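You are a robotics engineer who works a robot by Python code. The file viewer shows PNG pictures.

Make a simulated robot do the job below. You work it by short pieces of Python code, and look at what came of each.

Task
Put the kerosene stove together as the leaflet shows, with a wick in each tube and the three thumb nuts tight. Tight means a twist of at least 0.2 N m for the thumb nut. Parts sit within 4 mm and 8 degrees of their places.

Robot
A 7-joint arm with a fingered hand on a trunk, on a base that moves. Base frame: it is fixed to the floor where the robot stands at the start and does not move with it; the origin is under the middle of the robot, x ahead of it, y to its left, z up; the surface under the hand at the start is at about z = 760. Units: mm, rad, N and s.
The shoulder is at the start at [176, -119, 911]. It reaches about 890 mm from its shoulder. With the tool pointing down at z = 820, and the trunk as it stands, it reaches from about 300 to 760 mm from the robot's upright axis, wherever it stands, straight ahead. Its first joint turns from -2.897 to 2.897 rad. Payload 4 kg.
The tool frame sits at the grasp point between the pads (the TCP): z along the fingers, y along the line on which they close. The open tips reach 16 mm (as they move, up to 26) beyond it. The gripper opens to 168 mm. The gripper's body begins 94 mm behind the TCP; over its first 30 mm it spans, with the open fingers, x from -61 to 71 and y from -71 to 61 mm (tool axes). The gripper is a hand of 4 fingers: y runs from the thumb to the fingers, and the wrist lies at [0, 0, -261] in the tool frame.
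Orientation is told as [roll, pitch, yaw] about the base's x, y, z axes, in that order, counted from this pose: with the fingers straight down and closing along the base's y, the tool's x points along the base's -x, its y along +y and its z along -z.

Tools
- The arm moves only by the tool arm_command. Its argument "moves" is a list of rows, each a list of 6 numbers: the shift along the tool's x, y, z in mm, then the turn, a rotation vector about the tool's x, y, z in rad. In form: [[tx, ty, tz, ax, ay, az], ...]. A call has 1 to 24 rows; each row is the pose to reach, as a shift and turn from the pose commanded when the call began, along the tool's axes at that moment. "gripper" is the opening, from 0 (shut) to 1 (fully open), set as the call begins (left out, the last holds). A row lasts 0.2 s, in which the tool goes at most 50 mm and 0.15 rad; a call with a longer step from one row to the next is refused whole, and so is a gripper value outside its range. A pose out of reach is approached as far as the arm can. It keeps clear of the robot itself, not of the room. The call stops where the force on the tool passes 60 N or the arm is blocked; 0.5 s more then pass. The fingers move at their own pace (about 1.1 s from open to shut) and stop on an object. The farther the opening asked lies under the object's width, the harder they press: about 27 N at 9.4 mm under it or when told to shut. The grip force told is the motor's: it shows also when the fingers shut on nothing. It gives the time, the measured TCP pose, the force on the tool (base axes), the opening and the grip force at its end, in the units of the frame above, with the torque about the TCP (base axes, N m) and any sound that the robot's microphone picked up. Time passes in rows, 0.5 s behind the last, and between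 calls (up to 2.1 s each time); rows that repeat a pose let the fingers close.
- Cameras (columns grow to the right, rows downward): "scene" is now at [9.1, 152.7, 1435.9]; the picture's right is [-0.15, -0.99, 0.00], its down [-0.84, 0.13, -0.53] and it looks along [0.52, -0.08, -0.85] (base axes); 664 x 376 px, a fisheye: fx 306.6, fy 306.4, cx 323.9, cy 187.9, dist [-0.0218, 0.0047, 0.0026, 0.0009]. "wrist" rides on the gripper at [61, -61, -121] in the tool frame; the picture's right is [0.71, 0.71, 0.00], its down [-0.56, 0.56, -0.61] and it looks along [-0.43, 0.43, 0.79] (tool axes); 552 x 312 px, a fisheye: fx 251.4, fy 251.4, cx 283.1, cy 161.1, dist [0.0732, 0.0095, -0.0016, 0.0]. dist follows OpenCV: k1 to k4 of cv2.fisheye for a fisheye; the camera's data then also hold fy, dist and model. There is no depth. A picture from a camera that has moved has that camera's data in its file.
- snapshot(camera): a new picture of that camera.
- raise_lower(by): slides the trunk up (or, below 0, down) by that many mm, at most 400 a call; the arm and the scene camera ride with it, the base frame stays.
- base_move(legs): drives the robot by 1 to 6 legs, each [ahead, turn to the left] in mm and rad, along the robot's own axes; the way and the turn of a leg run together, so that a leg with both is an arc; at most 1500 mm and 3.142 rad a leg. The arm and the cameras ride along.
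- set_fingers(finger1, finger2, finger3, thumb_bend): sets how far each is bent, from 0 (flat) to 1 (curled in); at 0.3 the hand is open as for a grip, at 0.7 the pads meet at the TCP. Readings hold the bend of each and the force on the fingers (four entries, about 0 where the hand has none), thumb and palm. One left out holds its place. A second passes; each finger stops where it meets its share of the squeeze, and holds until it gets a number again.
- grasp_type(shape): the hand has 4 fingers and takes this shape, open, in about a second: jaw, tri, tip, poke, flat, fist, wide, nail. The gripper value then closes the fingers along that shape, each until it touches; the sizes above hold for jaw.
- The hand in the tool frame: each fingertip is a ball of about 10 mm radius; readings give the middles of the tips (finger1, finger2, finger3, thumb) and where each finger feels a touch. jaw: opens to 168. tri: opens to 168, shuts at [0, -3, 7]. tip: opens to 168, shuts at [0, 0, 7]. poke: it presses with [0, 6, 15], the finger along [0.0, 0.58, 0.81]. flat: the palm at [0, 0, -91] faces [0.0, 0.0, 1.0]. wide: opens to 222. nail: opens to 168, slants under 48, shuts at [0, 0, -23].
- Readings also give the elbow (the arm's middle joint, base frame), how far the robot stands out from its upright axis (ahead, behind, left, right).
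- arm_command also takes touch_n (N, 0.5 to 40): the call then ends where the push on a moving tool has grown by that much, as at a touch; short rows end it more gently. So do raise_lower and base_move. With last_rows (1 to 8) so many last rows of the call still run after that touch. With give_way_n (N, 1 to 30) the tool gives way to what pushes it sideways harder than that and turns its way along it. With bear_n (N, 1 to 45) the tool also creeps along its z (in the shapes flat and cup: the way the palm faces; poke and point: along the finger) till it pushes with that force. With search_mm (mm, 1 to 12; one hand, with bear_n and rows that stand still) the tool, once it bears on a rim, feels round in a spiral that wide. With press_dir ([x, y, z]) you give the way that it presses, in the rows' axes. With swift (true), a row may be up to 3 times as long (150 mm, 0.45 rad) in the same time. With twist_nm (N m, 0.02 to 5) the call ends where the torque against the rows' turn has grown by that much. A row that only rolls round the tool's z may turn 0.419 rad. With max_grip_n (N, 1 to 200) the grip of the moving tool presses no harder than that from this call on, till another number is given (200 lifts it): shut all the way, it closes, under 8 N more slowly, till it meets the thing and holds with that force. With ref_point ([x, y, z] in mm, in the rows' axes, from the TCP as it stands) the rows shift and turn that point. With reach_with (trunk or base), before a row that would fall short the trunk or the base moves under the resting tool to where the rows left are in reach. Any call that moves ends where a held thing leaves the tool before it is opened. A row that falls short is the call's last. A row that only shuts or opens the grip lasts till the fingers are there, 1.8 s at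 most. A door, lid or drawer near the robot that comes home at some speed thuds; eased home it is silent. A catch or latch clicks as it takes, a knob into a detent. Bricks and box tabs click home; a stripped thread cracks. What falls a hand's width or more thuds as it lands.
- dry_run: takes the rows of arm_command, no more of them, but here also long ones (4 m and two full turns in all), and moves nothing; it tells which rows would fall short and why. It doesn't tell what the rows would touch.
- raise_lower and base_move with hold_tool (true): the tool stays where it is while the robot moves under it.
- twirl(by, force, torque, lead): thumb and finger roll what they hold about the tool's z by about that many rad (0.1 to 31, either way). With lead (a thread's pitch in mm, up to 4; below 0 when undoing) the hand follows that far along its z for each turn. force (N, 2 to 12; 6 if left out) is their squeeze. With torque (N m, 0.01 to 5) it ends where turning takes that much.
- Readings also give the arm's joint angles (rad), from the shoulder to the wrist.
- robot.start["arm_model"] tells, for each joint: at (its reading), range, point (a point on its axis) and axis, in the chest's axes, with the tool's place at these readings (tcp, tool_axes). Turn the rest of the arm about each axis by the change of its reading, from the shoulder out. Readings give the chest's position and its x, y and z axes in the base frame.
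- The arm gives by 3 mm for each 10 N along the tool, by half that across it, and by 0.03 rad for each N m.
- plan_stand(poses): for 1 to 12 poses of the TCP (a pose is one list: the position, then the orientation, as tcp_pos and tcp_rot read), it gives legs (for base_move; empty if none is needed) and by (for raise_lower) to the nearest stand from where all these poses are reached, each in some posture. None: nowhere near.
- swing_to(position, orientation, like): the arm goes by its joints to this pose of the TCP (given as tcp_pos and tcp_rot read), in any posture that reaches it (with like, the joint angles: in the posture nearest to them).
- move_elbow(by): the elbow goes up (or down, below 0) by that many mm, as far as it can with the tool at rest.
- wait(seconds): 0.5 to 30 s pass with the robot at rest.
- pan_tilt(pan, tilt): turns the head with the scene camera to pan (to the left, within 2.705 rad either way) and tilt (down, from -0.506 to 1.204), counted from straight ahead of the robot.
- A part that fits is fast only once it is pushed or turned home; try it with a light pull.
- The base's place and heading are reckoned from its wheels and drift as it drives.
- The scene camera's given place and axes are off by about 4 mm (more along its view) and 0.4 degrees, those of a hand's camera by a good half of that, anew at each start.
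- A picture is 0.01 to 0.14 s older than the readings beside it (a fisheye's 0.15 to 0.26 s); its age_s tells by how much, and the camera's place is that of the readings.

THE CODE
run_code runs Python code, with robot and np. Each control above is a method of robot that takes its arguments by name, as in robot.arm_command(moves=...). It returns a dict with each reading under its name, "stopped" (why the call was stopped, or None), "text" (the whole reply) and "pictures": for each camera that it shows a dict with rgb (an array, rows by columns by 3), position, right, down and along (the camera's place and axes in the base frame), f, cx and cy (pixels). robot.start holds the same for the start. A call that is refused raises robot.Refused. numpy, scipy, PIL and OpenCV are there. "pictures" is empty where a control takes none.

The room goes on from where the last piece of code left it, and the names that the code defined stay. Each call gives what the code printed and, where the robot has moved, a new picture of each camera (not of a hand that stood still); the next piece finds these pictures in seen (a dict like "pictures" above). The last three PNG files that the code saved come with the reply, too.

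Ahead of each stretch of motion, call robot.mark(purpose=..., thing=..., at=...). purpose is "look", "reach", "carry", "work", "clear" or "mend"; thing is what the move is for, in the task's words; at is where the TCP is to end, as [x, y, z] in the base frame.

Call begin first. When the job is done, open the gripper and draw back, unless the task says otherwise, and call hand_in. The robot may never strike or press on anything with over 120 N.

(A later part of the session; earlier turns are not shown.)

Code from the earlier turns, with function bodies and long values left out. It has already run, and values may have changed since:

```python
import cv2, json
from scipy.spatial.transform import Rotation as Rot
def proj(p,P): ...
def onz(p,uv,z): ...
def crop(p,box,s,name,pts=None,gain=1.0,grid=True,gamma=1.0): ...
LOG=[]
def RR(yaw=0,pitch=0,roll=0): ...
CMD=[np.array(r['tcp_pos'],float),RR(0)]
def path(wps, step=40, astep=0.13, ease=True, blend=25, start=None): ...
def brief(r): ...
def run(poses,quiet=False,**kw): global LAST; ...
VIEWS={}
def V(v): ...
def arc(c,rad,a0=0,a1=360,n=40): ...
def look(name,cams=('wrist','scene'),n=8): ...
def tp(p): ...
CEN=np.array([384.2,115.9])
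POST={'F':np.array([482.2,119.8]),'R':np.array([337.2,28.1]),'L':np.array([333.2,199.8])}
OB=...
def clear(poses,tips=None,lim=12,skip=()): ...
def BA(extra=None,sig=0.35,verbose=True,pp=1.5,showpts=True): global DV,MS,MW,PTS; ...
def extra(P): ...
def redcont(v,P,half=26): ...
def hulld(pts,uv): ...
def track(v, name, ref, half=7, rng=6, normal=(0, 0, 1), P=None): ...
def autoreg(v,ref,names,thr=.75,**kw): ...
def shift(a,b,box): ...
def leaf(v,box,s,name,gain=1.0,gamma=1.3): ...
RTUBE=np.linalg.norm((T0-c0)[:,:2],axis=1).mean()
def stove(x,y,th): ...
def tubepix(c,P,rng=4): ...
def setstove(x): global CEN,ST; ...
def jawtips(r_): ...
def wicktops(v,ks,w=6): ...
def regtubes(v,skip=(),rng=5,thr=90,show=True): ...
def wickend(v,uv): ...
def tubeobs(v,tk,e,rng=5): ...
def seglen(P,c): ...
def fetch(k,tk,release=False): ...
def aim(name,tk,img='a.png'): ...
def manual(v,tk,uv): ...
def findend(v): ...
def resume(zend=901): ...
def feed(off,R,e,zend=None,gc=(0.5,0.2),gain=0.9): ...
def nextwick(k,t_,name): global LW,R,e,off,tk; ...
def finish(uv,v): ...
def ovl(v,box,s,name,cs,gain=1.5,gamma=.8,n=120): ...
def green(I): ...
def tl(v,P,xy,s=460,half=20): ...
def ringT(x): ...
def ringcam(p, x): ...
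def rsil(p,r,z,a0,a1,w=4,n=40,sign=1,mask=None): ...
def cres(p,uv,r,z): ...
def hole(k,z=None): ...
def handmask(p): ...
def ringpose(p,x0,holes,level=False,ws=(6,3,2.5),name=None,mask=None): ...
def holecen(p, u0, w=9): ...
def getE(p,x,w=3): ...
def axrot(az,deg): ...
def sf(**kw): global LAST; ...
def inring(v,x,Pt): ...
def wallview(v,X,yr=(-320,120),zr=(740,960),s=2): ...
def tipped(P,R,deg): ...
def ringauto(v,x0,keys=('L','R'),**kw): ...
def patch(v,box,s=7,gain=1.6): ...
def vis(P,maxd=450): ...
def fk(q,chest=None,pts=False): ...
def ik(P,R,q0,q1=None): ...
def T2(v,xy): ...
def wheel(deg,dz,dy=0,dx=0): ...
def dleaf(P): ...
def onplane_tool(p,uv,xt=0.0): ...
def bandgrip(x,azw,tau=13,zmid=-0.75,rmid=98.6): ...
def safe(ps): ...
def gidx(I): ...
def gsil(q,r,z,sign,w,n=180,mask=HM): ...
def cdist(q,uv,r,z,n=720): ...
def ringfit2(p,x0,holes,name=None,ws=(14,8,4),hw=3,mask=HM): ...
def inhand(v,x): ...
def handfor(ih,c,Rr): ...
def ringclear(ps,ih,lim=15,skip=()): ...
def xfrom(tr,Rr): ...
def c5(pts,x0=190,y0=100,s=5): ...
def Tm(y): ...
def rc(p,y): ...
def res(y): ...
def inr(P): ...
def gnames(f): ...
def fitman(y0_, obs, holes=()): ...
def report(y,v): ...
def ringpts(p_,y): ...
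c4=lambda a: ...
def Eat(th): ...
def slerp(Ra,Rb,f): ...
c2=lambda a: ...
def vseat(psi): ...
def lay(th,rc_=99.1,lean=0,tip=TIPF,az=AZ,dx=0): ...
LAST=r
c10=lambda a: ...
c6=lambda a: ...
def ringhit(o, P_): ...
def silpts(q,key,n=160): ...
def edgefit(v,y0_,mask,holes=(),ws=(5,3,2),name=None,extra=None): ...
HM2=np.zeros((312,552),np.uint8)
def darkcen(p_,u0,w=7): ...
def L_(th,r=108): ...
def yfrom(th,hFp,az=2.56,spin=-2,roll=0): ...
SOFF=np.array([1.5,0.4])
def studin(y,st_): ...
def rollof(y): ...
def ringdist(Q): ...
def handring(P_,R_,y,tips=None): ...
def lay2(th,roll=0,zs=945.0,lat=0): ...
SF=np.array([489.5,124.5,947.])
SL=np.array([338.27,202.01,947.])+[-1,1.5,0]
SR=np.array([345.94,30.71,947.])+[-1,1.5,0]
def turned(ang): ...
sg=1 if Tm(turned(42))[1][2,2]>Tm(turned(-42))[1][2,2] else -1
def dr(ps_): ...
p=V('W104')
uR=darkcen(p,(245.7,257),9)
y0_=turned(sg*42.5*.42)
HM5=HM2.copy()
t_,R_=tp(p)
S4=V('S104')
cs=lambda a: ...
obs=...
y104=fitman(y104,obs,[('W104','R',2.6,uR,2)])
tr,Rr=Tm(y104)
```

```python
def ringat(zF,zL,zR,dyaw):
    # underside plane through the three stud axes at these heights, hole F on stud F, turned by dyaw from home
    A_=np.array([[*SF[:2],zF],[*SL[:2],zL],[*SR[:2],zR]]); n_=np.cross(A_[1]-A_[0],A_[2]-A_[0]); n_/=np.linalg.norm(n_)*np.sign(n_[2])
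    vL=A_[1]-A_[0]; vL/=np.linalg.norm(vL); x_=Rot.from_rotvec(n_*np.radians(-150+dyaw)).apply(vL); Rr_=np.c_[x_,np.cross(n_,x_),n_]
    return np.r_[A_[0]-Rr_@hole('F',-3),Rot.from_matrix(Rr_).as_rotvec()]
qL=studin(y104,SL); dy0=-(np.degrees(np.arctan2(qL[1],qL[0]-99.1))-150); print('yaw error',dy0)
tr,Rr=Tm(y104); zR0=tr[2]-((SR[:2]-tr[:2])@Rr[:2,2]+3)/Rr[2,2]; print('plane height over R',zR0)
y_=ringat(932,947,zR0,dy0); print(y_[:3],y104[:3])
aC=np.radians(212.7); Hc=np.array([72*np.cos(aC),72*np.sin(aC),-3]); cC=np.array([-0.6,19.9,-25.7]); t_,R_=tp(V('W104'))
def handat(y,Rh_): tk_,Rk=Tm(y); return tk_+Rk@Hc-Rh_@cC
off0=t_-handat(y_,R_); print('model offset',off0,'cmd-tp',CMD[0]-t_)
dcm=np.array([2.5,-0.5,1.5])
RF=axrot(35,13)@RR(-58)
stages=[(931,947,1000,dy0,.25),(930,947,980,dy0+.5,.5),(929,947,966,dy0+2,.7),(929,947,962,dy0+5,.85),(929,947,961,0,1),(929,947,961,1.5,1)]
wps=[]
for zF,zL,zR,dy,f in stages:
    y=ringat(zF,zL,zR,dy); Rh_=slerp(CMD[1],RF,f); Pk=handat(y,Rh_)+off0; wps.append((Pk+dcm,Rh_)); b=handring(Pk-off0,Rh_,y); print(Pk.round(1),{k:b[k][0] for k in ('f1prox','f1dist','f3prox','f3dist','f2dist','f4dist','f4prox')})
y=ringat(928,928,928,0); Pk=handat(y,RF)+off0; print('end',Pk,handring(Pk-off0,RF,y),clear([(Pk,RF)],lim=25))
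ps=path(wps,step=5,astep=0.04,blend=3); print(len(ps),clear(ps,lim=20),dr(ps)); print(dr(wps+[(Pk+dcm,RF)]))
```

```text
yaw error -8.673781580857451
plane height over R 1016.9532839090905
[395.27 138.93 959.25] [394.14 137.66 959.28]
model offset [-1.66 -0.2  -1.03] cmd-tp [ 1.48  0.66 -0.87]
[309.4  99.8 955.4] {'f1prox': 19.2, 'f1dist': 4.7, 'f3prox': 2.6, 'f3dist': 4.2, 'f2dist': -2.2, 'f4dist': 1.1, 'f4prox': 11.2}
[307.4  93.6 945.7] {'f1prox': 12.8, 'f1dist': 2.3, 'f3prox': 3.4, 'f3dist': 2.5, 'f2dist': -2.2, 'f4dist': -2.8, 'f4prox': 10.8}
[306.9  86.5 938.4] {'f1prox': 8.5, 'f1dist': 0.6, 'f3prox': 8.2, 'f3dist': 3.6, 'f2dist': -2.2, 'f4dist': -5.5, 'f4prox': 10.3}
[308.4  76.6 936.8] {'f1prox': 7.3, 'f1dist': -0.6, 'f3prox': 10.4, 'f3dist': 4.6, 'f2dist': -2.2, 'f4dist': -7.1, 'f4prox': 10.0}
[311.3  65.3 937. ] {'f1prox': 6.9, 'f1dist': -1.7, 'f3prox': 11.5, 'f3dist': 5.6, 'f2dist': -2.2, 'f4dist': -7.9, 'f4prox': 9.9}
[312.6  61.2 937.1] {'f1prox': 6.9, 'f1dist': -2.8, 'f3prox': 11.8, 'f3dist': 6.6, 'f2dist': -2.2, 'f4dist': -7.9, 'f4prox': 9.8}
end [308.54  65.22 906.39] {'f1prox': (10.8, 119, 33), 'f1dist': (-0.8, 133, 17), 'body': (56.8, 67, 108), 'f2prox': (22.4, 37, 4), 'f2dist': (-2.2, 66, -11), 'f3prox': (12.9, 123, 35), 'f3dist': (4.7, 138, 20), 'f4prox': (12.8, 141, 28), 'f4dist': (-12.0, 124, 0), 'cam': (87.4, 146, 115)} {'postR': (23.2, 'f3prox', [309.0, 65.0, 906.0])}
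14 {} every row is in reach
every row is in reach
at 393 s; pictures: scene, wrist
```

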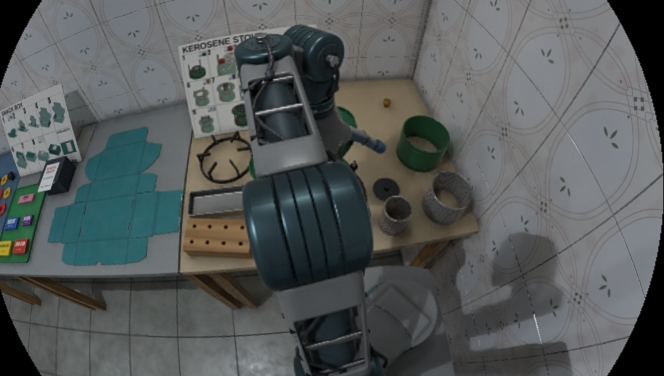

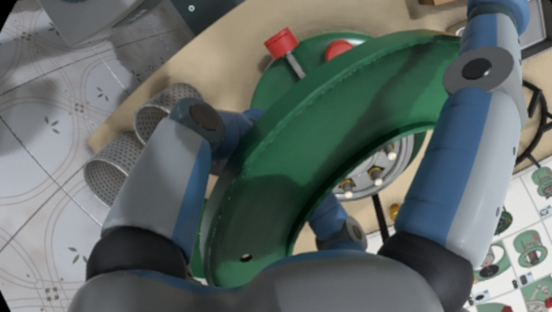

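```python
RF=axrot(35,12)@RR(-62); tipsO=[[125.5,0,-15.2],[0.5,2,-.7],[-125.9,0,-15.3],[0,-42,6]]
stages=[(931,947,1000,dy0,.25),(930,947,980,dy0+.5,.5),(929,947,966,dy0+2,.7),(929,947,962,dy0+5,.85),(929,947,961,0,1)]
wps=[]
for zF,zL,zR,dy,f in stages:
    y=ringat(zF,zL,zR,dy); Rh_=slerp(CMD[1],RF,f); Pk=handat(y,Rh_)+off0; wps.append((Pk+dcm,Rh_)); b=handring(Pk-off0,Rh_,y,tipsO); print(Pk.round(1),{k:b[k][0] for k in ('f1prox','f1dist','f3prox','f3dist','f2dist','f4dist','f4prox')})
ps=path(wps,step=5,astep=0.04,blend=3)
if safe(ps):
    robot.mark(purpose='carry',thing='top ring',at=[309,66,907])
    sf(thumb_bend=0.54)
    r=run(ps+[ps[-1]]*2,touch_n=7); print(r['fingertips'])
    look('105',n=3)
    crop(V('W105'),(100,0,552,312),2,'a.png',gamma=.6); crop(V('S105'),(235,90,395,220),6,'b.png',gamma=.6)
```

```text
[309.4 100.2 955.3] {'f1prox': 19.5, 'f1dist': 4.1, 'f3prox': 3.2, 'f3dist': 5.0, 'f2dist': -2.2, 'f4dist': 20.0, 'f4prox': 26.5}
[307.3  94.4 945.5] {'f1prox': 13.0, 'f1dist': 0.8, 'f3prox': 4.3, 'f3dist': 3.9, 'f2dist': -2.2, 'f4dist': 17.5, 'f4prox': 27.2}
[306.7  87.5 938.1] {'f1prox': 8.4, 'f1dist': -1.5, 'f3prox': 8.7, 'f3dist': 5.4, 'f2dist': -2.2, 'f4dist': 15.7, 'f4prox': 28.1}
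[308.2  77.9 936.4] {'f1prox': 7.0, 'f1dist': -3.1, 'f3prox': 10.9, 'f3dist': 7.0, 'f2dist': -2.2, 'f4dist': 14.8, 'f4prox': 28.6}
[311.   66.7 936.5] {'f1prox': 6.5, 'f1dist': -4.8, 'f3prox': 12.2, 'f3dist': 8.4, 'f2dist': -2.2, 'f4dist': 14.3, 'f4prox': 28.7}
t=394.0 stop=None pos=[313.1, 105.8, 961.8] rot=[ -6.9  -1.4 -76.7] F=[4.4, 0.7, -2.6] T=[-0.02, 0.17, 0.03] w=119.5 gf=2.3 ff=[0.0, 4.6, 0.1, 0.1, 0.0, 0.0] | mean force=[3.71, 0.7, -2.98] | touch=[None, [-0.1, 19.0, -30.3], None, None] | stops so far=1, the hardest at 73 N
[[125.5, 0.0, -15.2], [0.1, -2.0, -3.1], [-125.9, -0.6, -15.3], [-0.1, -41.4, 5.8]] [0.0, 0.76, 0.02, 0.55]
t=397.0 stop=None pos=[312.7, 65.3, 937.8] rot=[-12.2  -1.5 -61.8] F=[1.3, 2.0, 0.0] T=[-0.06, 0.08, 0.05] w=120.9 gf=2.0 ff=[0.5, 2.7, 0.0, 0.1, 0.1, 0.0] | mean force=[0.93, 1.45, -0.88] | touch=[[98.0, 4.0, -34.0], [-0.3, 21.7, -36.2], None, None] | joints allow a turn about the tool's z of=[4.887, -1.745] | stops so far=1, the hardest at 73 N
   cmd-meas [0.77 0.9  0.22] q [-2.021, 2.002, 0.436, 1.398, 0.956, 1.424, -1.408] elbow [103.5, 151.6, 1225.2] chest z 1000.9
[[126.9, -0.4, -15.2], [0.5, -4.5, -4.0], [-125.9, -0.6, -15.3], [-0.4, -42.8, 5.4]]
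105 cmd [313.47  66.2  938.02] read [312.7  65.3 937.8] cam [312.06  65.37 938.05] [-12.29  -1.43 -61.99]
at 397 s; pictures: scene, wrist, a.png, b.png
```

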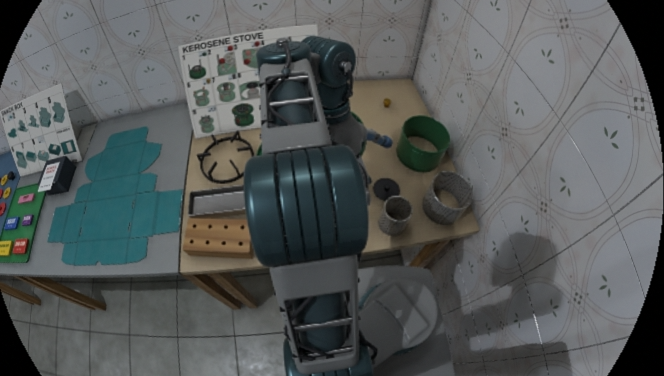

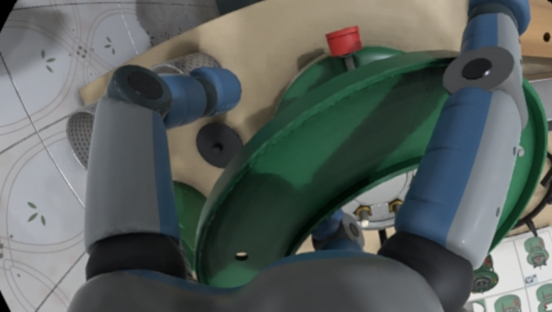

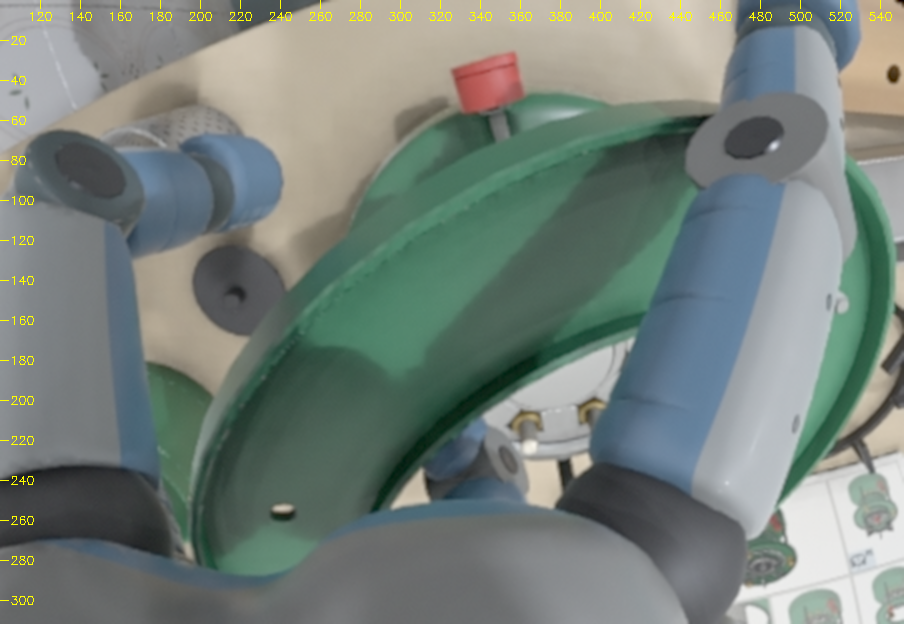

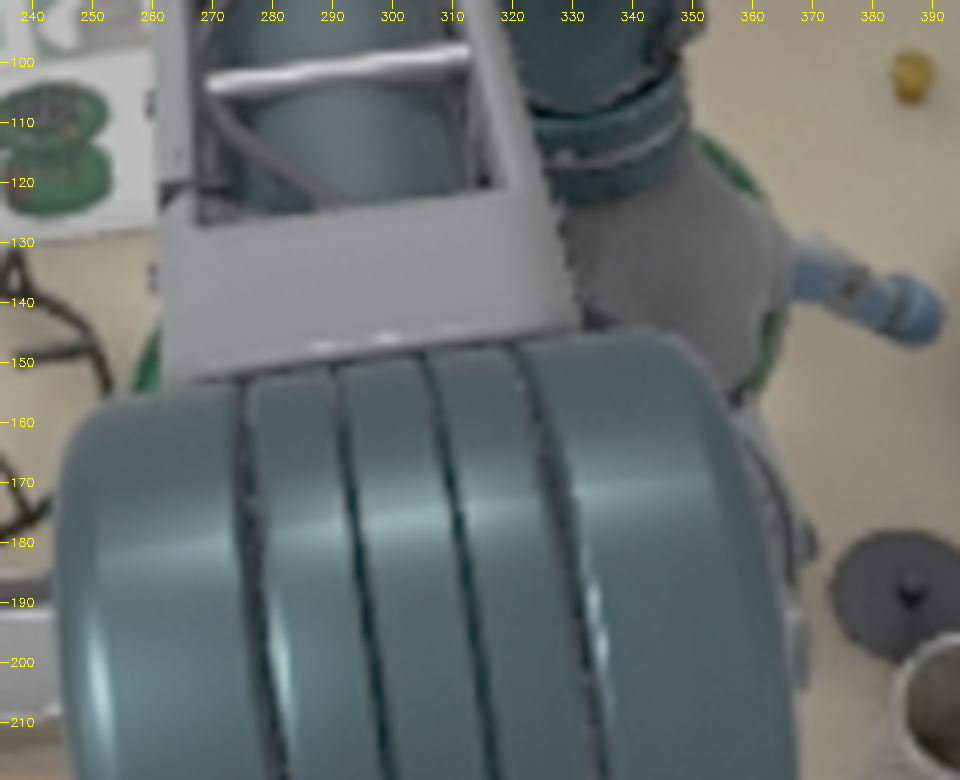

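```python
p=V('W105'); uR=darkcen(p,(241.3,255.7),9); print(uR)
crop(p,(500,130,540,170),20,'b.png',gamma=.6)
y105=fitman(ringat(929,944,968,0),[('W105','ob',c2([(345,238),(420,178),(500,142),(600,109),(660,101),(215,395),(270,305)]),.7),('W105','ot',c2([(195,520),(215,425),(290,320),(380,245),(480,183),(560,145),(640,120),(860,170),(888,230),(893,290),(870,370),(830,445),(790,495)]),1),('W105','it',c2([(390,503),(430,458),(490,410),(550,372),(620,341)]),1)],[('W105','R',2.6,uR,2),('W105','L',2.6,(519.5,151.3),1)])
report(y105,'W105')
tr,Rr=Tm(y105); print({k:(tr+Rr@hole(k,-3)).round(1) for k in 'FLR'})
print('studs',SF,SL,SR,[studin(y105,q_) for q_ in (SF,SL,SR)])
print('wick',onz(p,c2([(531,447)])[0],882.5))
```

```text
[241.17 255.53]
rms 1.8 max 7.95
centre [392.8 122.6 951.6] tilt 19.0 normal az 61.7 lowest [447.  225.2 908.6] at ring az 61
[[148.9, 156.1, -6.8], [95.5, 211.5, -37.9], [161.5, 263.1, -46.4], [133.1, 210.1, -49.7]]
in tool: centre [ 12.3  93.  -34.5] normal [ 0.16  0.06 -0.99] twist 9.0
{'F': array([490.2, 121.4, 933. ]), 'L': array([339.8, 204.2, 932.4]), 'R': array([347. ,  39.7, 981. ])}
studs [489.5 124.5 947. ] [337.27 203.51 947.  ] [344.94  32.21 947.  ] [array([96.2, -0.9, 11.1]), array([-54.4,  81.1,  10.2]), array([-46.1, -83.3, -37.6])]
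wick [433.92 106.68 882.5 ]
at 397 s; pictures: b.png
```

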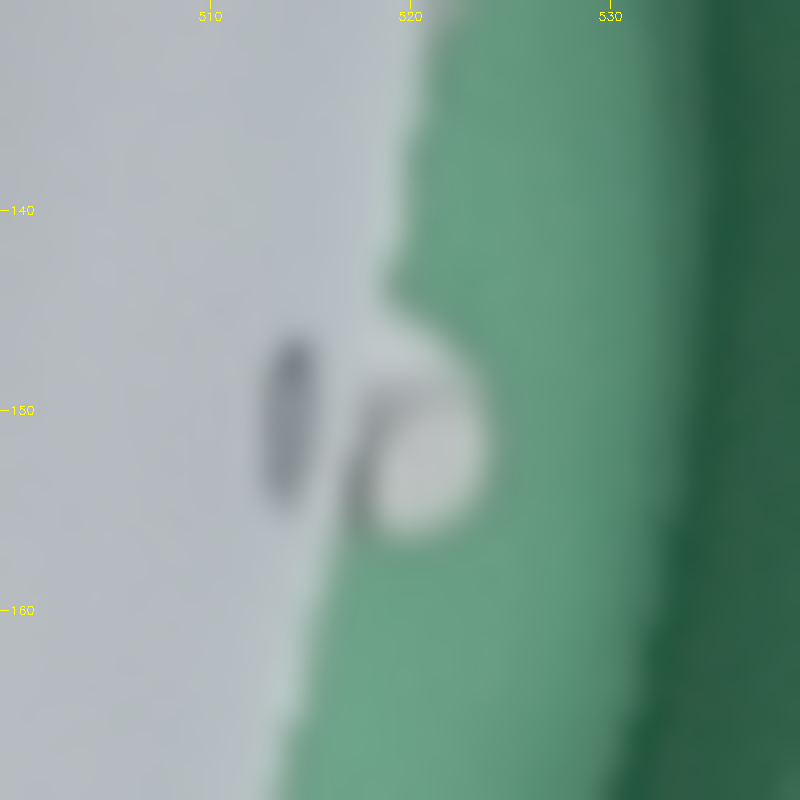

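```python
tr,Rr=Tm(y105); t_,R_=tp(V('W105')); hF=tr+Rr@hole('F',-3); hL=tr+Rr@hole('L',-3); axv=(hL-hF)/np.linalg.norm(hL-hF); piv=(hF+hL)/2
cC=np.array([-0.3,21.7,-36.2]); Cw=t_+R_@cC; print('contact',Cw,(Cw-tr)@Rr)
def hinge(a): return Rot.from_rotvec(axv*np.radians(a)).as_matrix()
sg=1 if (hinge(10)@(Cw-piv))[2]<(Cw-piv)[2] else -1
wps=[]; RF=axrot(35,11)@RR(-58)
for a in (4,8,11,13.5,15):
    Q=hinge(sg*a); Rh_=slerp(CMD[1],RF,min(1,a/10)); Pk=piv+Q@(Cw-piv)-Rh_@cC; y=np.r_[piv+Q@(tr-piv),Rot.from_matrix(Q@Rr).as_rotvec()]; b=handring(Pk,Rh_,y)
    wps.append((Pk+(CMD[0]-t_),Rh_)); print(a,Pk.round(1),(y[:3]+Q@Rr@hole('R',-3)).round(1),{k:b[k][0] for k in ('f1prox','f1dist','f3prox','f3dist','f2dist','f4dist')})
ps=path(wps,step=4,astep=0.03,blend=2); print(len(ps),clear(ps,lim=20))
if safe(ps):
    r=run(ps+[ps[-1]]*2,touch_n=7); print(r['fingertips'])
    look('106',n=3)
    crop(V('W106'),(100,0,552,312),2,'a.png',gamma=.6); crop(V('W106'),(210,215,280,285),12,'b.png',gamma=.6)
```

```text
contact [337.36  79.35 968.8 ] [-57.29 -44.    -4.68]
4 [311.7  63.  929.9] [345.6  37.1 971.1] {'f1prox': 6.3, 'f1dist': -3.7, 'f3prox': -2.6, 'f3dist': 0.8, 'f2dist': -1.1, 'f4dist': 23.0}
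8 [311.4  61.1 921.8] [344.5  35.  961. ] {'f1prox': 4.4, 'f1dist': -4.3, 'f3prox': -2.4, 'f3dist': -1.1, 'f2dist': -1.0, 'f4dist': 21.9}
11 [311.2  60.1 915.6] [343.9  33.9 953.3] {'f1prox': 3.1, 'f1dist': -5.0, 'f3prox': -1.7, 'f3dist': -1.7, 'f2dist': -0.9, 'f4dist': 21.1}
13.5 [310.9  59.6 910.6] [343.5  33.2 946.9] {'f1prox': 2.1, 'f1dist': -5.8, 'f3prox': -1.0, 'f3dist': -1.0, 'f2dist': -0.9, 'f4dist': 20.3}
15 [310.9  59.4 907.6] [343.4  32.9 943. ] {'f1prox': 1.4, 'f1dist': -6.2, 'f3prox': -0.3, 'f3dist': -0.3, 'f2dist': -0.9, 'f4dist': 19.9}
10 {}
t=400.3 stop=None pos=[311.3, 59.7, 909.1] rot=[-11.2  -0.2 -58.3] F=[-0.3, 1.5, 0.4] T=[0.13, 0.22, 0.09] w=122.0 gf=3.6 ff=[3.1, 3.9, 0.0, 0.1, 0.0, 0.0] | mean force=[0.01, 0.8, -0.14] | touch=[[94.7, 6.5, -40.8], [0.0, 21.3, -35.4], None, None] | joints allow a turn about the tool's z of=[4.014, -1.92] | stops so far=1, the hardest at 73 N
   cmd-meas [ 0.96  0.55 -1.58] q [-1.653, 1.799, 0.152, 1.873, 0.398, 1.239, -1.068] elbow [92.7, 153.1, 1252.6] chest z 1000.8
[[128.4, 0.5, -17.3], [0.5, -4.5, -4.0], [-125.9, -0.6, -15.3], [-0.4, -42.8, 5.4]]
106 cmd [312.26  60.25 907.52] read [311.3  59.7 909.1] cam [309.98  59.32 908.31] [-11.02  -0.23 -58.16]
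at 400 s; pictures: scene, wrist, a.png, b.png
```

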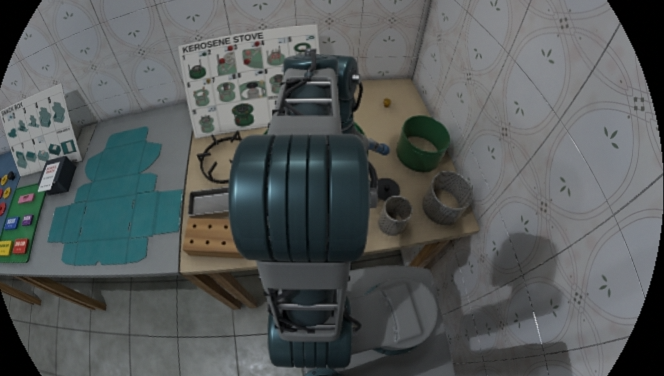

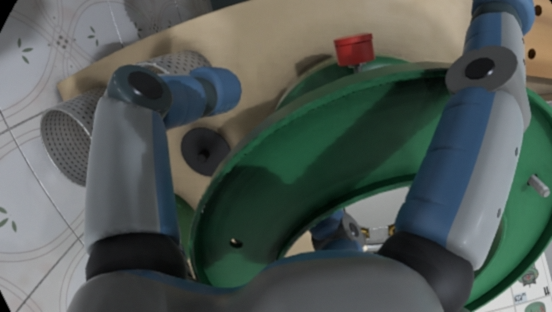

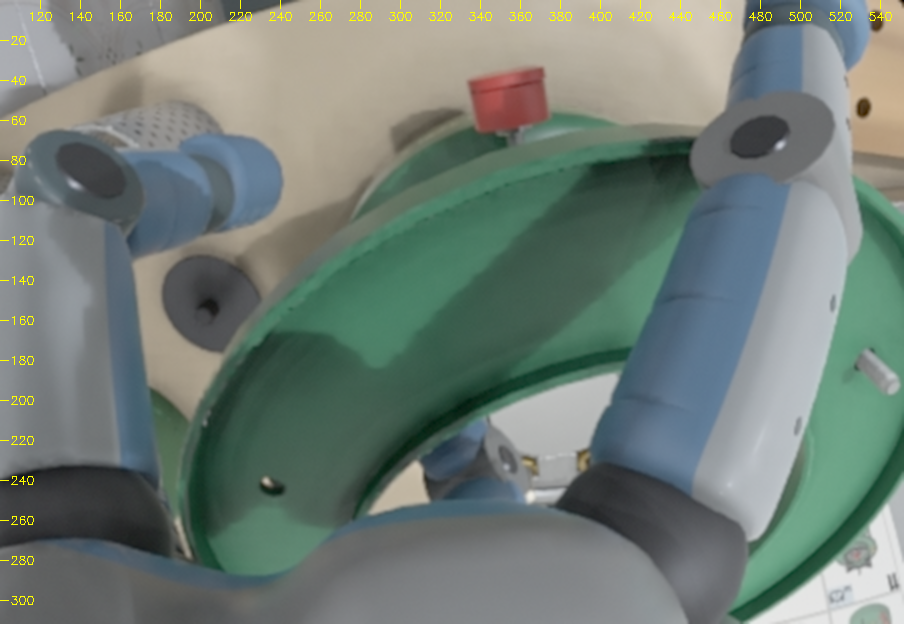

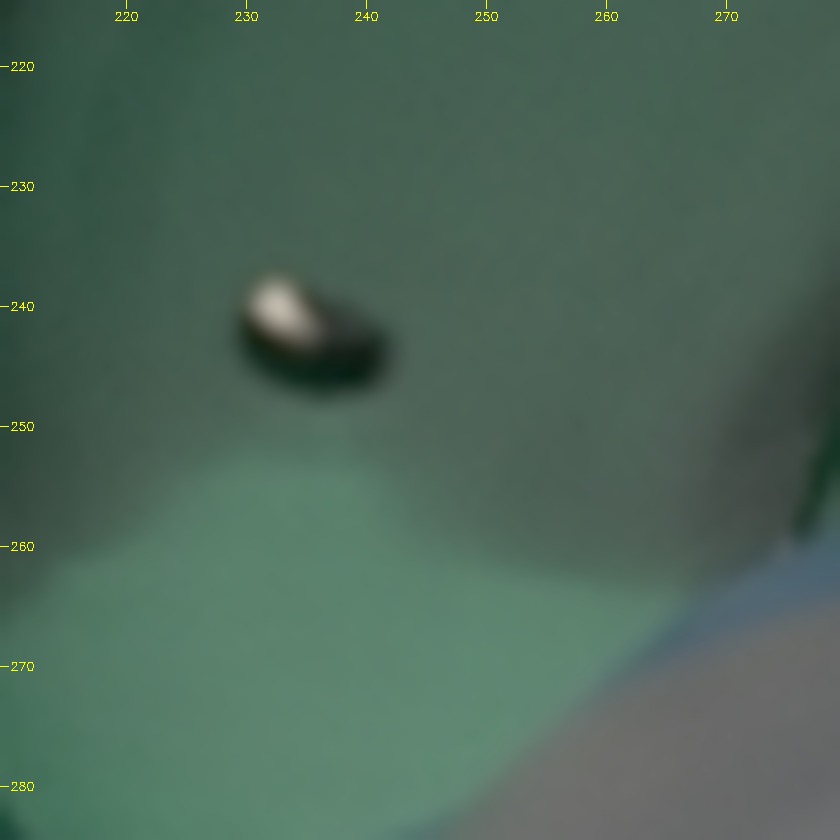

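```python
print(proj(V('W106'),SR),proj(V('W106'),SL))
sf(finger2=0.60)
look('107',cams=('wrist',),n=3)
crop(V('W107'),(100,0,552,312),2,'a.png',gamma=.6); crop(V('W107'),(210,205,280,275),12,'b.png',gamma=.6)
```

```text
[237.8  240.38] [546.24 193.17]
t=401.6 stop=None pos=[311.5, 59.3, 909.5] rot=[-10.9  -0.6 -58.3] F=[-0.1, -0.3, -0.7] T=[0.0, 0.04, 0.03] w=120.5 gf=0.0 ff=[0.0, 0.1, 0.0, 0.1, 0.0, 0.1] | mean force=[-0.02, 0.44, -0.7] | stops so far=1, the hardest at 73 N
[[127.2, 0.5, -15.0], [-0.1, 18.2, 5.9], [-125.9, -0.6, -15.3], [-0.4, -42.8, 5.4]] [0.0, 0.66, 0.01, 0.53]
107 cmd [312.26  60.25 907.52] read [311.5  59.3 909.5] cam [309.8   58.47 910.06] [-10.96  -0.52 -58.39]
at 402 s; pictures: scene, wrist, a.png, b.png
```

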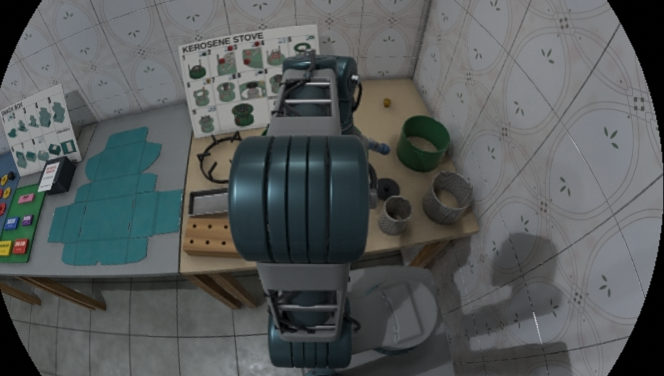

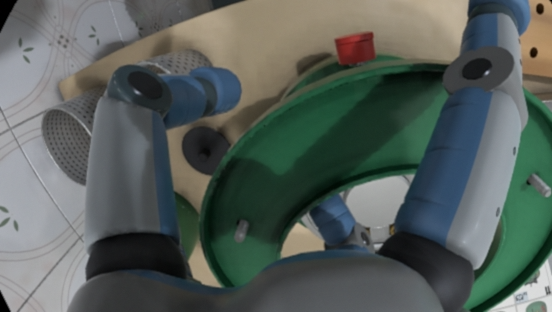

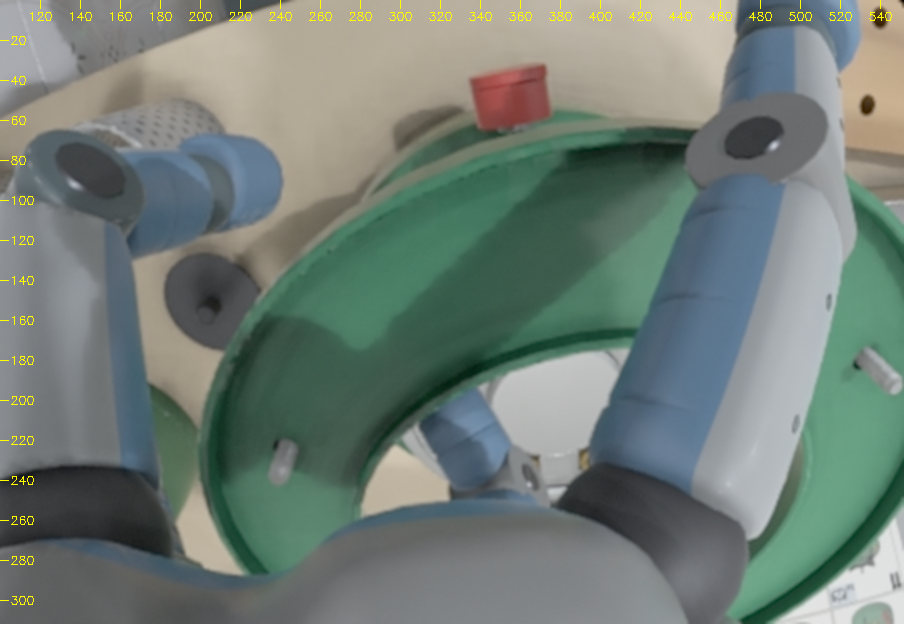

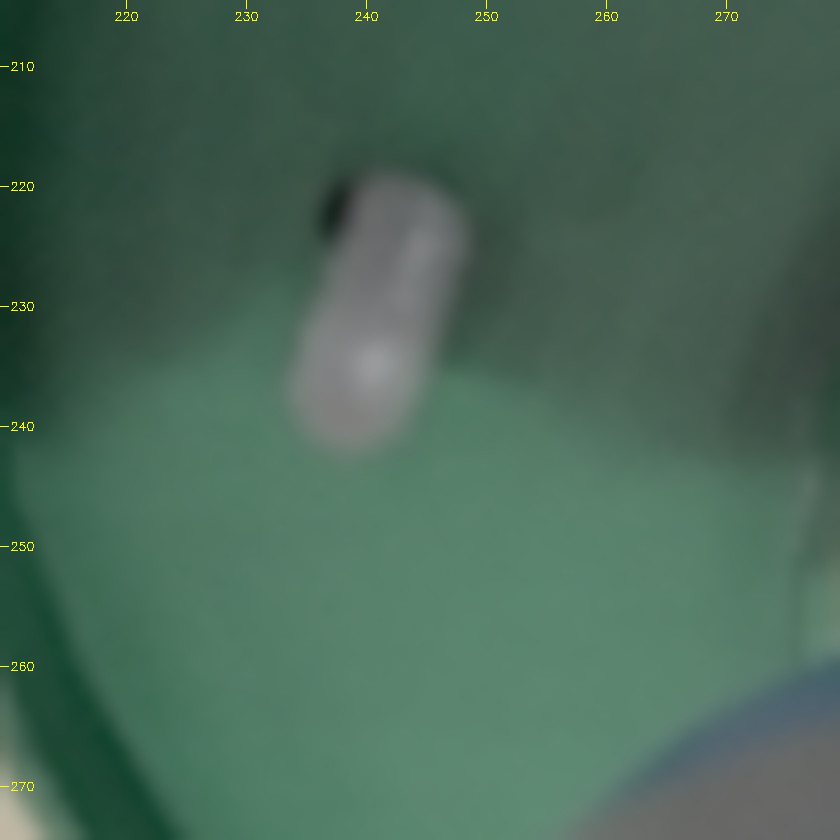

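```python
for i,tx in enumerate(LOG):
    if 'roll' in tx or 'twirl' in tx or 'stroke' in tx:
        print(i,' | '.join(l for l in tx.split('\n') if not l.startswith(('chest','head','stands','robot x','trunk','elbow','joint')))[:900]); print()
print(len(LOG))
print([k for k in VIEWS])
```

```text
162
['S0', 'W0', 'W1', 'W3', 'S3', 'W4', 'S4', 'W5', 'S5', 'W6', 'S6', 'W7', 'W8', 'S8', 'W9', 'W10', 'W11', 'W12', 'W13', 'W14', 'S14', 'W15', 'W16', 'W17', 'S17', 'W18', 'S18', 'W19', 'S19', 'W20', 'W21', 'W22', 'S22', 'W23', 'W24', 'W25', 'S25', 'W26', 'S26', 'W27', 'S27', 'W28', 'S28', 'W29', 'S29', 'W30', 'W31', 'W32', 'S32', 'W33', 'W34', 'S34', 'W35', 'S35', 'W36', 'W37', 'W38', 'S38', 'W39', 'W40', 'W41', 'S41', 'W42', 'W43', 'W44', 'W45', 'W46', 'W47', 'W48', 'W49', 'S49', 'W50', 'W51', 'W52', 'W53', 'S53', 'W54', 'W55', 'W56', 'W57', 'W58', 'W59', 'W60', 'W61', 'W62', 'W63', 'S63', 'W64', 'W65', 'W66', 'W67', 'W68', 'W69', 'S69', 'W70', 'S70', 'W71', 'W72', 'W73', 'S73', 'W74', 'S74', 'W75', 'W76', 'W77', 'W78', 'W79', 'W80', 'S80', 'W81', 'W82', 'W83', 'W84', 'W85', 'S85', 'W86', 'S86', 'W87', 'S87', 'W88', 'S88', 'W89', 'S89', 'W90', 'W91', 'W92', 'W93', 'W94', 'W95', 'S95', 'W96', 'S96', 'W97', 'S97', 'W98', 'S98', 'W99', 'S99', 'W100', 'S100', 'W101', 'S101', 'W102', 'S102', 'W103', 'S103', 'W104', 'S104', 'W105', 'S105', 'W106', 'S106', 'W107']
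at 402 s; pictures: none, as the robot has not moved
```

```python
d=robot.dry_run(moves=[[0,0,0,0,0,0]]); Tt=np.array(d['fingertips at the last pose, as now bent (base frame)']); print(((Tt-CMD[0])@CMD[1]).round(1)); print(np.hypot(*(Tt[:,:2]-CEN).T).round(1),Tt[:,2])
def dring(P_): return ringdist(P_-[CEN[0],CEN[1],931.0])
OB['ring']=dring
print({k:np.round(PTS[k],1) for k in PTS if 'nut' in k})
for v,u in (('W100',(320.3,66.6)),('W95',(519.5,40)),('W96',(521.5,40.5))): print('nutA',v,onz(V(v),u,786).round(1))
print('nutB',onz(V('W94'),(304.3,214.5),786).round(1),onz(V('W101'),(277,210),786).round(1),onz(V('S107') if 'S107' in VIEWS else V('S106'),(386.3,101.3)-SOFF,786).round(1))
for nm,P_ in (('A',(606,140)),('C',(553.4,234.7)),('B',(689,-160))):
    for yaw in (-145,-55,35,80,125,135):
        print(nm,yaw,clear([(np.array([*P_,z]),RR(yaw)) for z in (787.5,810,850,900,950)],tips=jawtips(29),lim=15,skip=('table',)))
print(list(OB))
```

```text
[[ 127.5   -0.1  -16. ]
 [  -0.3   18.3    4.1]
 [-125.8   -0.5  -15.4]
 [   0.   -43.8    5. ]]
[153.4  81.4 163.9 142.3] [922. 900. 924. 911.]
{'nutB': array([581.1,  84.2, 786.4]), 'nutA': array([605.8, 139.9, 786. ]), 'nutC': array([553.4, 234.7, 786.2])}
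nutA W100 [602.6 141.1 786. ]
nutA W95 [601.6 135.5 786. ]
nutA W96 [603.  137.9 786. ]
nutB [ 689.4 -159.9  786. ] [ 685. -162.  786.] [ 691.6 -162.6  786. ]
A -145 {'leaflet': (4.0, 'f1dist', [606.0, 140.0, 788.0])}
A -55 {'postF': (13.0, 'cam', [606.0, 140.0, 788.0]), 'leaflet': (4.0, 'f2dist', [606.0, 140.0, 788.0]), 'ring': (-14.4, 'cam', [606, 140, 810])}
A 35 {'leaflet': (4.0, 'f3dist', [606.0, 140.0, 788.0])}
A 80 {'leaflet': (-4.1, 'f4prox', [606.0, 140.0, 788.0])}
A 125 {'leaflet': (4.0, 'f4dist', [606.0, 140.0, 788.0])}
A 135 {'leaflet': (4.5, 'cam', [606.0, 140.0, 788.0])}
C -145 {'tank': (14.4, 'f3prox', [553.0, 235.0, 788.0]), 'ring': (-2.5, 'f3prox', [553.0, 235.0, 900.0])}
C -55 {'tank': (14.4, 'f4prox', [553.0, 235.0, 788.0]), 'ring': (-2.5, 'f4prox', [553.0, 235.0, 900.0])}
C 35 {'tank': (14.4, 'f1prox', [553.0, 235.0, 788.0]), 'ring': (-2.5, 'f1prox', [553.0, 235.0, 900.0])}
C 80 {}
C 125 {'tank': (14.4, 'f2prox', [553.0, 235.0, 788.0]), 'ring': (-2.5, 'f2prox', [553.0, 235.0, 900.0])}
C 135 {'ring': (-1.3, 'f2prox', [553.0, 235.0, 900.0])}
B -145 {}
B -55 {}
B 35 {}
B 80 {}
B 125 {}
B 135 {}
['table', 'tank', 'deck', 'boss', 'rod', 'casing', 'wall', 'postF', 'postR', 'postL', 'wicks', 'leaflet', 'backwall', 'ring']
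at 402 s; pictures: scene, wrist
```

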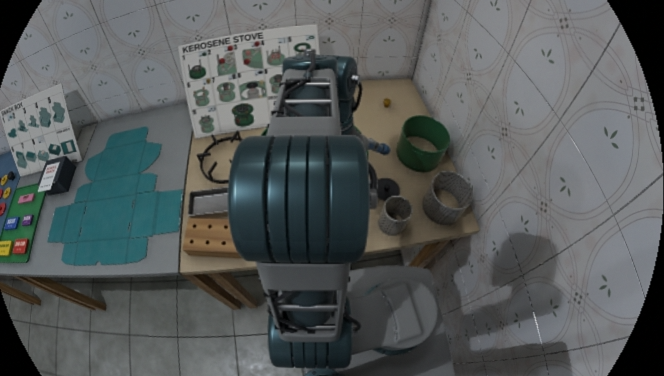

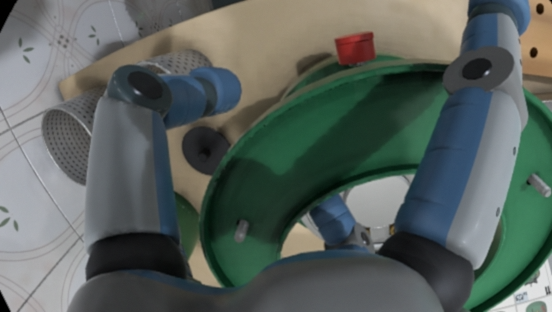

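```python
robot.mark(purpose='clear',thing='top ring',at=[400,105,1010])
sf(finger2=0.565)
tp2=np.array(LAST['fingertips']); c1=CMD[0].copy(); Rq=CMD[1]; ui=np.array([np.cos(np.radians(35)),np.sin(np.radians(35)),0])
print('stove radii',np.hypot(*((np.array(LAST['tcp_pos'])+tp2@Rq.T)[:,:2]-CEN).T).round(1))
ps=path([(c1+3*ui+[0,0,12],Rq),(c1+4*ui+[0,0,60],Rq),((345,85,1000),RR(-50)),((420,110,1020),RR(-35))],step=22,astep=0.08,blend=12)
print(len(ps),clear(ps[1:],lim=6),dr(ps))
```

```text
t=402.8 stop=None pos=[311.5, 59.3, 909.5] rot=[-10.9  -0.5 -58.3] F=[0.2, 0.0, 0.4] T=[0.0, 0.0, 0.0] w=120.5 gf=0.1 ff=[0.0, 0.0, 0.0, 0.0, 0.0, 0.0] | mean force=[0.01, 0.12, 0.06] | stops so far=1, the hardest at 73 N
[[127.2, 0.5, -15.0], [-0.2, 38.2, 5.6], [-125.9, -0.6, -15.3], [-0.4, -42.8, 5.4]] [0.0, 0.56, 0.01, 0.53]
stove radii [153.3  63.4 165.  142.6]
11 {'ring': (5.5, 'f2dist', [315.0, 62.0, 939.0])} every row is in reach
at 403 s; pictures: scene, wrist
```

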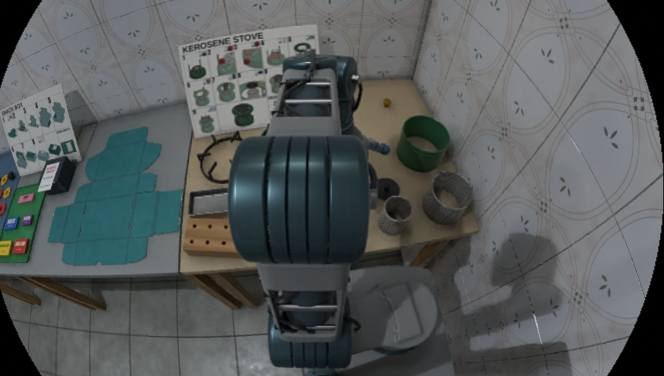

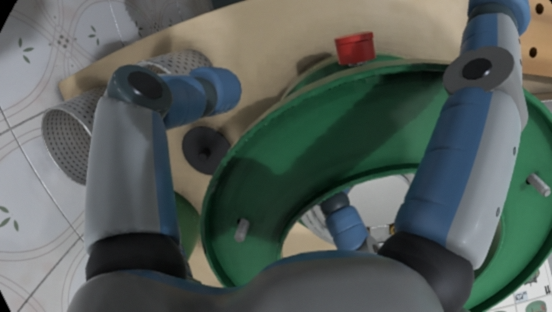

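```python
ps=path([(c1+3*ui+[0,0,10],Rq),(c1+4*ui+[0,0,58],Rq),((345,82,998),RR(-50)),((402,112,1010),RR(-45))],step=22,astep=0.08,blend=10)
if safe(ps):
    r=run(ps)
    r=robot.grasp_type(shape='jaw'); LAST=r; brief(r)
    look('108')
    crop(V('W108'),(0,0,552,312),2,'a.png',gamma=.7)
```

```text
t=405.3 stop=None pos=[401.9, 111.8, 1010.8] rot=[  0.1   0.  -45.3] F=[1.0, 0.5, 0.0] T=[0.01, -0.02, 0.01] w=120.4 gf=0.1 ff=[0.0, 0.1, 0.0, 0.0, 0.0, 0.0] | joints allow a turn about the tool's z of=[5.061, -3.316] | stops so far=1, the hardest at 73 N
   cmd-meas [ 0.1  0.2 -0.8] q [-1.478, 1.63, 0.14, 1.499, -0.005, 1.503, -0.93] elbow [117.9, 155.1, 1255.3] chest z 1000.8
t=406.2 stop=None pos=[401.8, 111.9, 1010.8] rot=[  0.1   0.  -45.3] F=[-0.6, 0.4, 0.0] T=[0.0, 0.02, 0.01] w=167.2 gf=0.1 ff=[0.0, 0.1, 0.0, 0.0, 0.0, 0.0] | stops so far=1, the hardest at 73 N
108 cmd [ 402.  112. 1010.] read [ 401.8  111.9 1010.8] cam [ 400.89  112.41 1011.18] [ -0.03   0.08 -45.11]
at 406 s; pictures: scene, wrist, a.png
```

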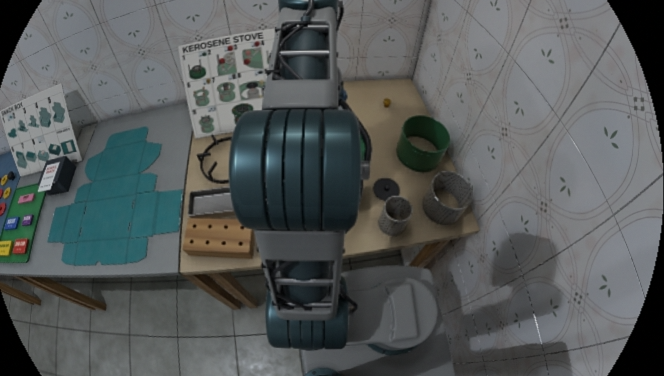

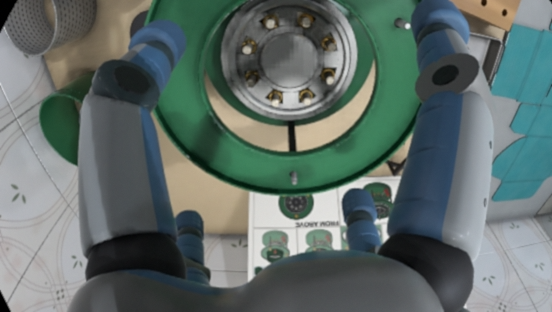

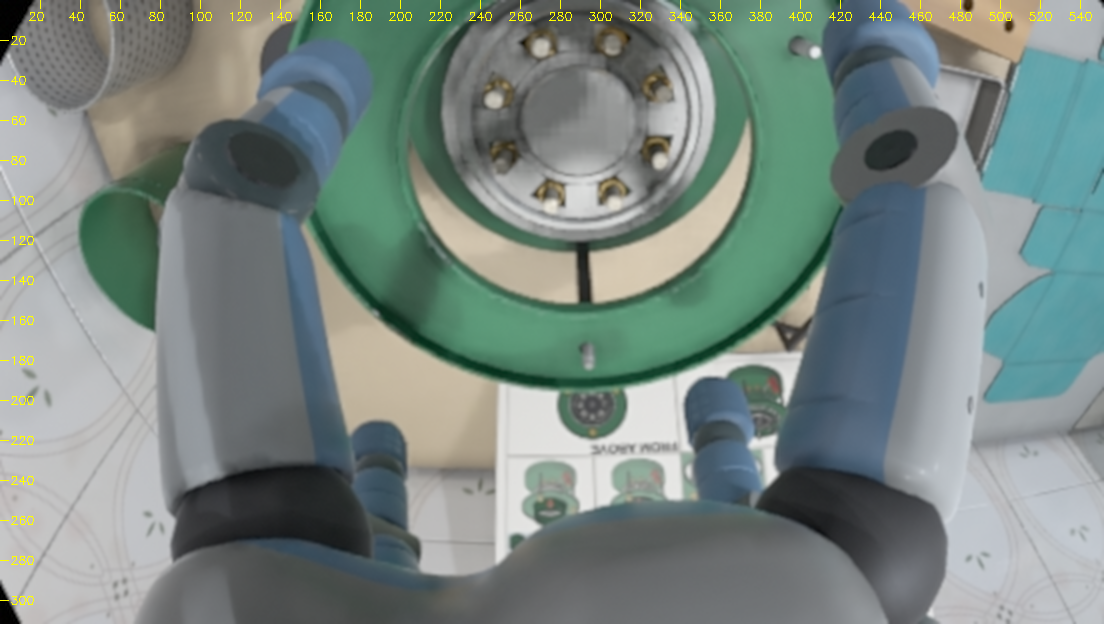

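```python
p=V('W108')
wk=np.array([[CEN[0]+RTUBE*np.cos(a),CEN[1]+RTUBE*np.sin(a),882.5] for a in np.radians(2.56+22.5+45*np.arange(8))])
crop(p,(215,0,365,125),7,'a.png',gamma=.7,pts=proj(p,wk))
crop(p,(280,160,310,195),20,'b.png',gamma=.7,pts=proj(p,np.array([[*POST['F'],947],[*POST['F'],933.6]])))
crop(p,(385,8,420,40),20,'c.png',gamma=.7,pts=proj(p,np.array([[*POST['L'],947],[*POST['L'],933.6]])))
```

```text
at 406 s; pictures: a.png, b.png, c.png
```

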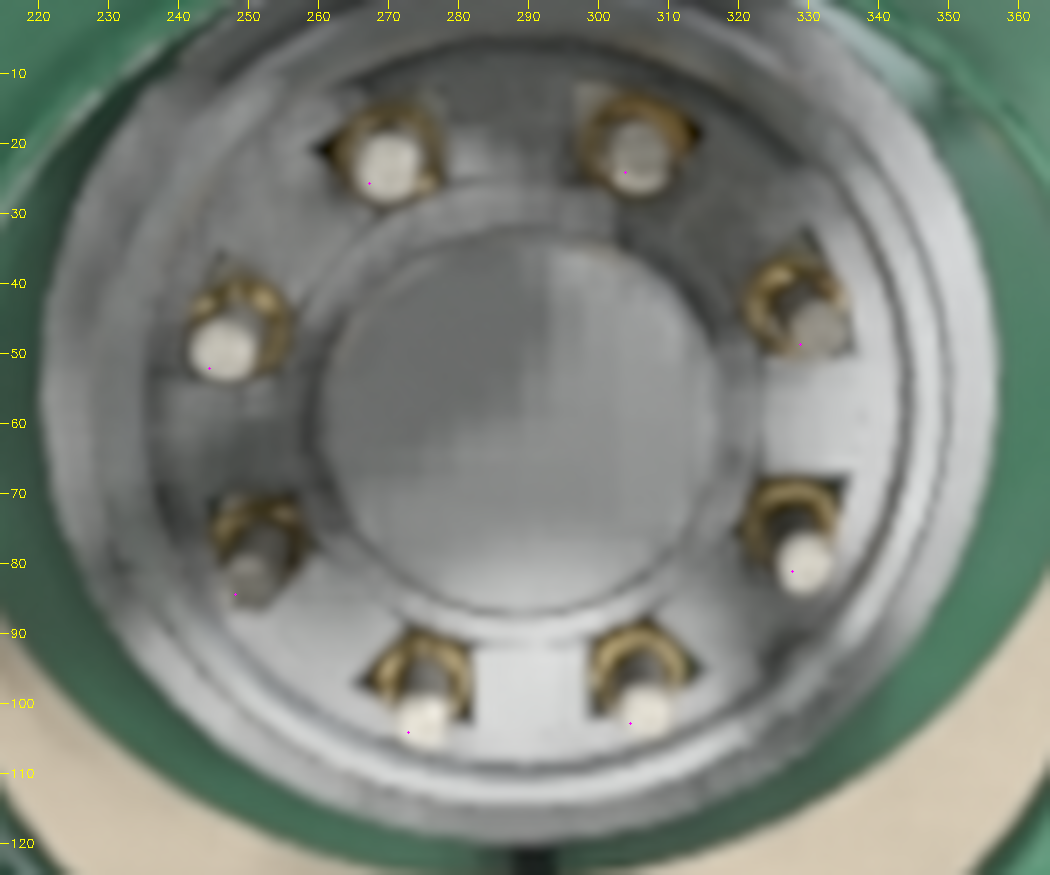

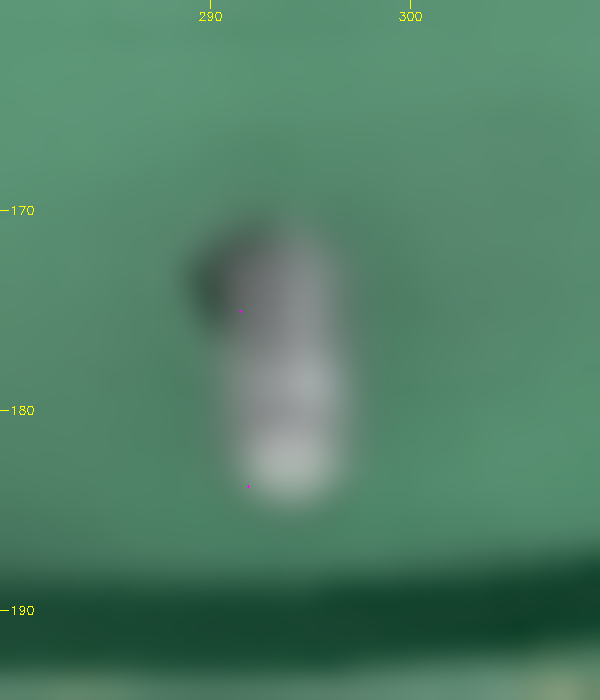

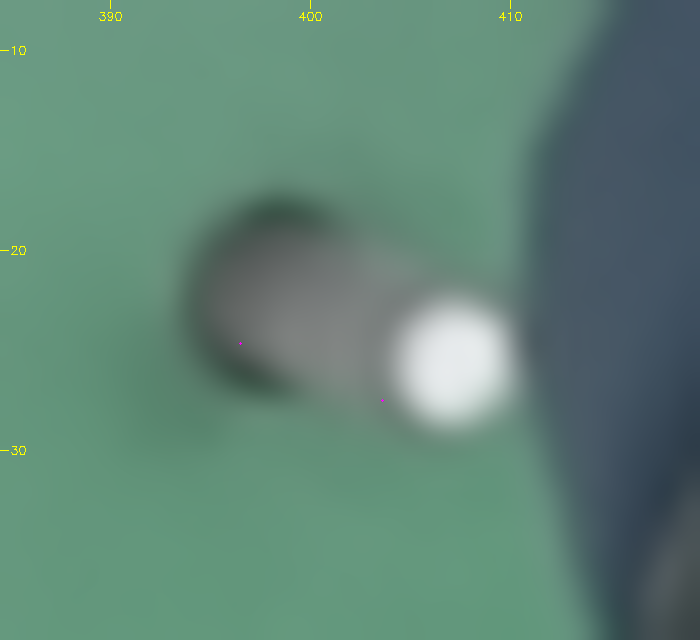

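```python
sF=onz(p,(294,182.5),947); sL=onz(p,(407.2,25.7),947); print(sF,sL)
dS=((sF[:2]-POST['F'])+(sL[:2]-POST['L']))/2; print(dS)
STUD={k:np.r_[POST[k]+dS,947.] for k in 'FLR'}; CEN[:]=CEN+dS; print(STUD,CEN)
for k in 'FLR': POST[k][:]=STUD[k][:2]
NA=np.array([602.5,138.5])
ps=path([((500,128,1005),RR(-10)),((590,137,960),RR(25)),((NA[0],NA[1],880),RR(35)),((NA[0],NA[1],815),RR(35))],step=32,astep=0.13,blend=25)
print(len(ps),clear(ps[4:],tips=jawtips(27),lim=15),clear(ps[:6],tips=jawtips(94),lim=15),dr(ps))
if safe(ps):
    robot.mark(purpose='reach',thing='thumb nut',at=[602,138,788])
    r=run(ps+[ps[-1]],gripper=0.22); print(r['fingertips'])
    look('109')
    crop(V('W109'),(200,60,380,220),6,'a.png',gamma=.7,pts=proj(V('W109'),arc([*NA,786],12.25,0,360,24)))
```

```text
[488.65 125.02 947.  ] [336.59 204.65 947.  ]
[-1.74  2.33]
{'F': array([488.71, 125.33, 947.  ]), 'L': array([336.53, 204.34, 947.  ]), 'R': array([344.19,  33.04, 947.  ])} [389.81 120.9 ]
16 {} {} every row is in reach
t=409.9 stop=None pos=[604.3, 138.9, 816.4] rot=[-0.2  0.3 35. ] F=[-0.4, 0.0, -1.0] T=[0.01, 0.01, 0.01] w=36.5 gf=0.1 ff=[0.1, 0.1, 0.0, 0.0, 0.0, 0.1] | joints allow a turn about the tool's z of=[5.236, -0.873] | stops so far=1, the hardest at 73 N
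   cmd-meas [-1.8 -0.4 -1.4] q [-1.007, 1.005, 0.778, 1.227, 0.012, 1.14, -2.19] elbow [328.3, 139.6, 1163.9] chest z 1002.8
[[27.5, -0.1, 7.1], [0.6, 27.9, 7.4], [-28.5, -0.1, 6.6], [-0.2, -28.7, 7.5]]
109 cmd [602.5 138.5 815. ] read [604.3 138.9 816.4] cam [601.58 139.04 817.09] [-0.21  0.37 34.94]
at 410 s; pictures: scene, wrist, a.png
```

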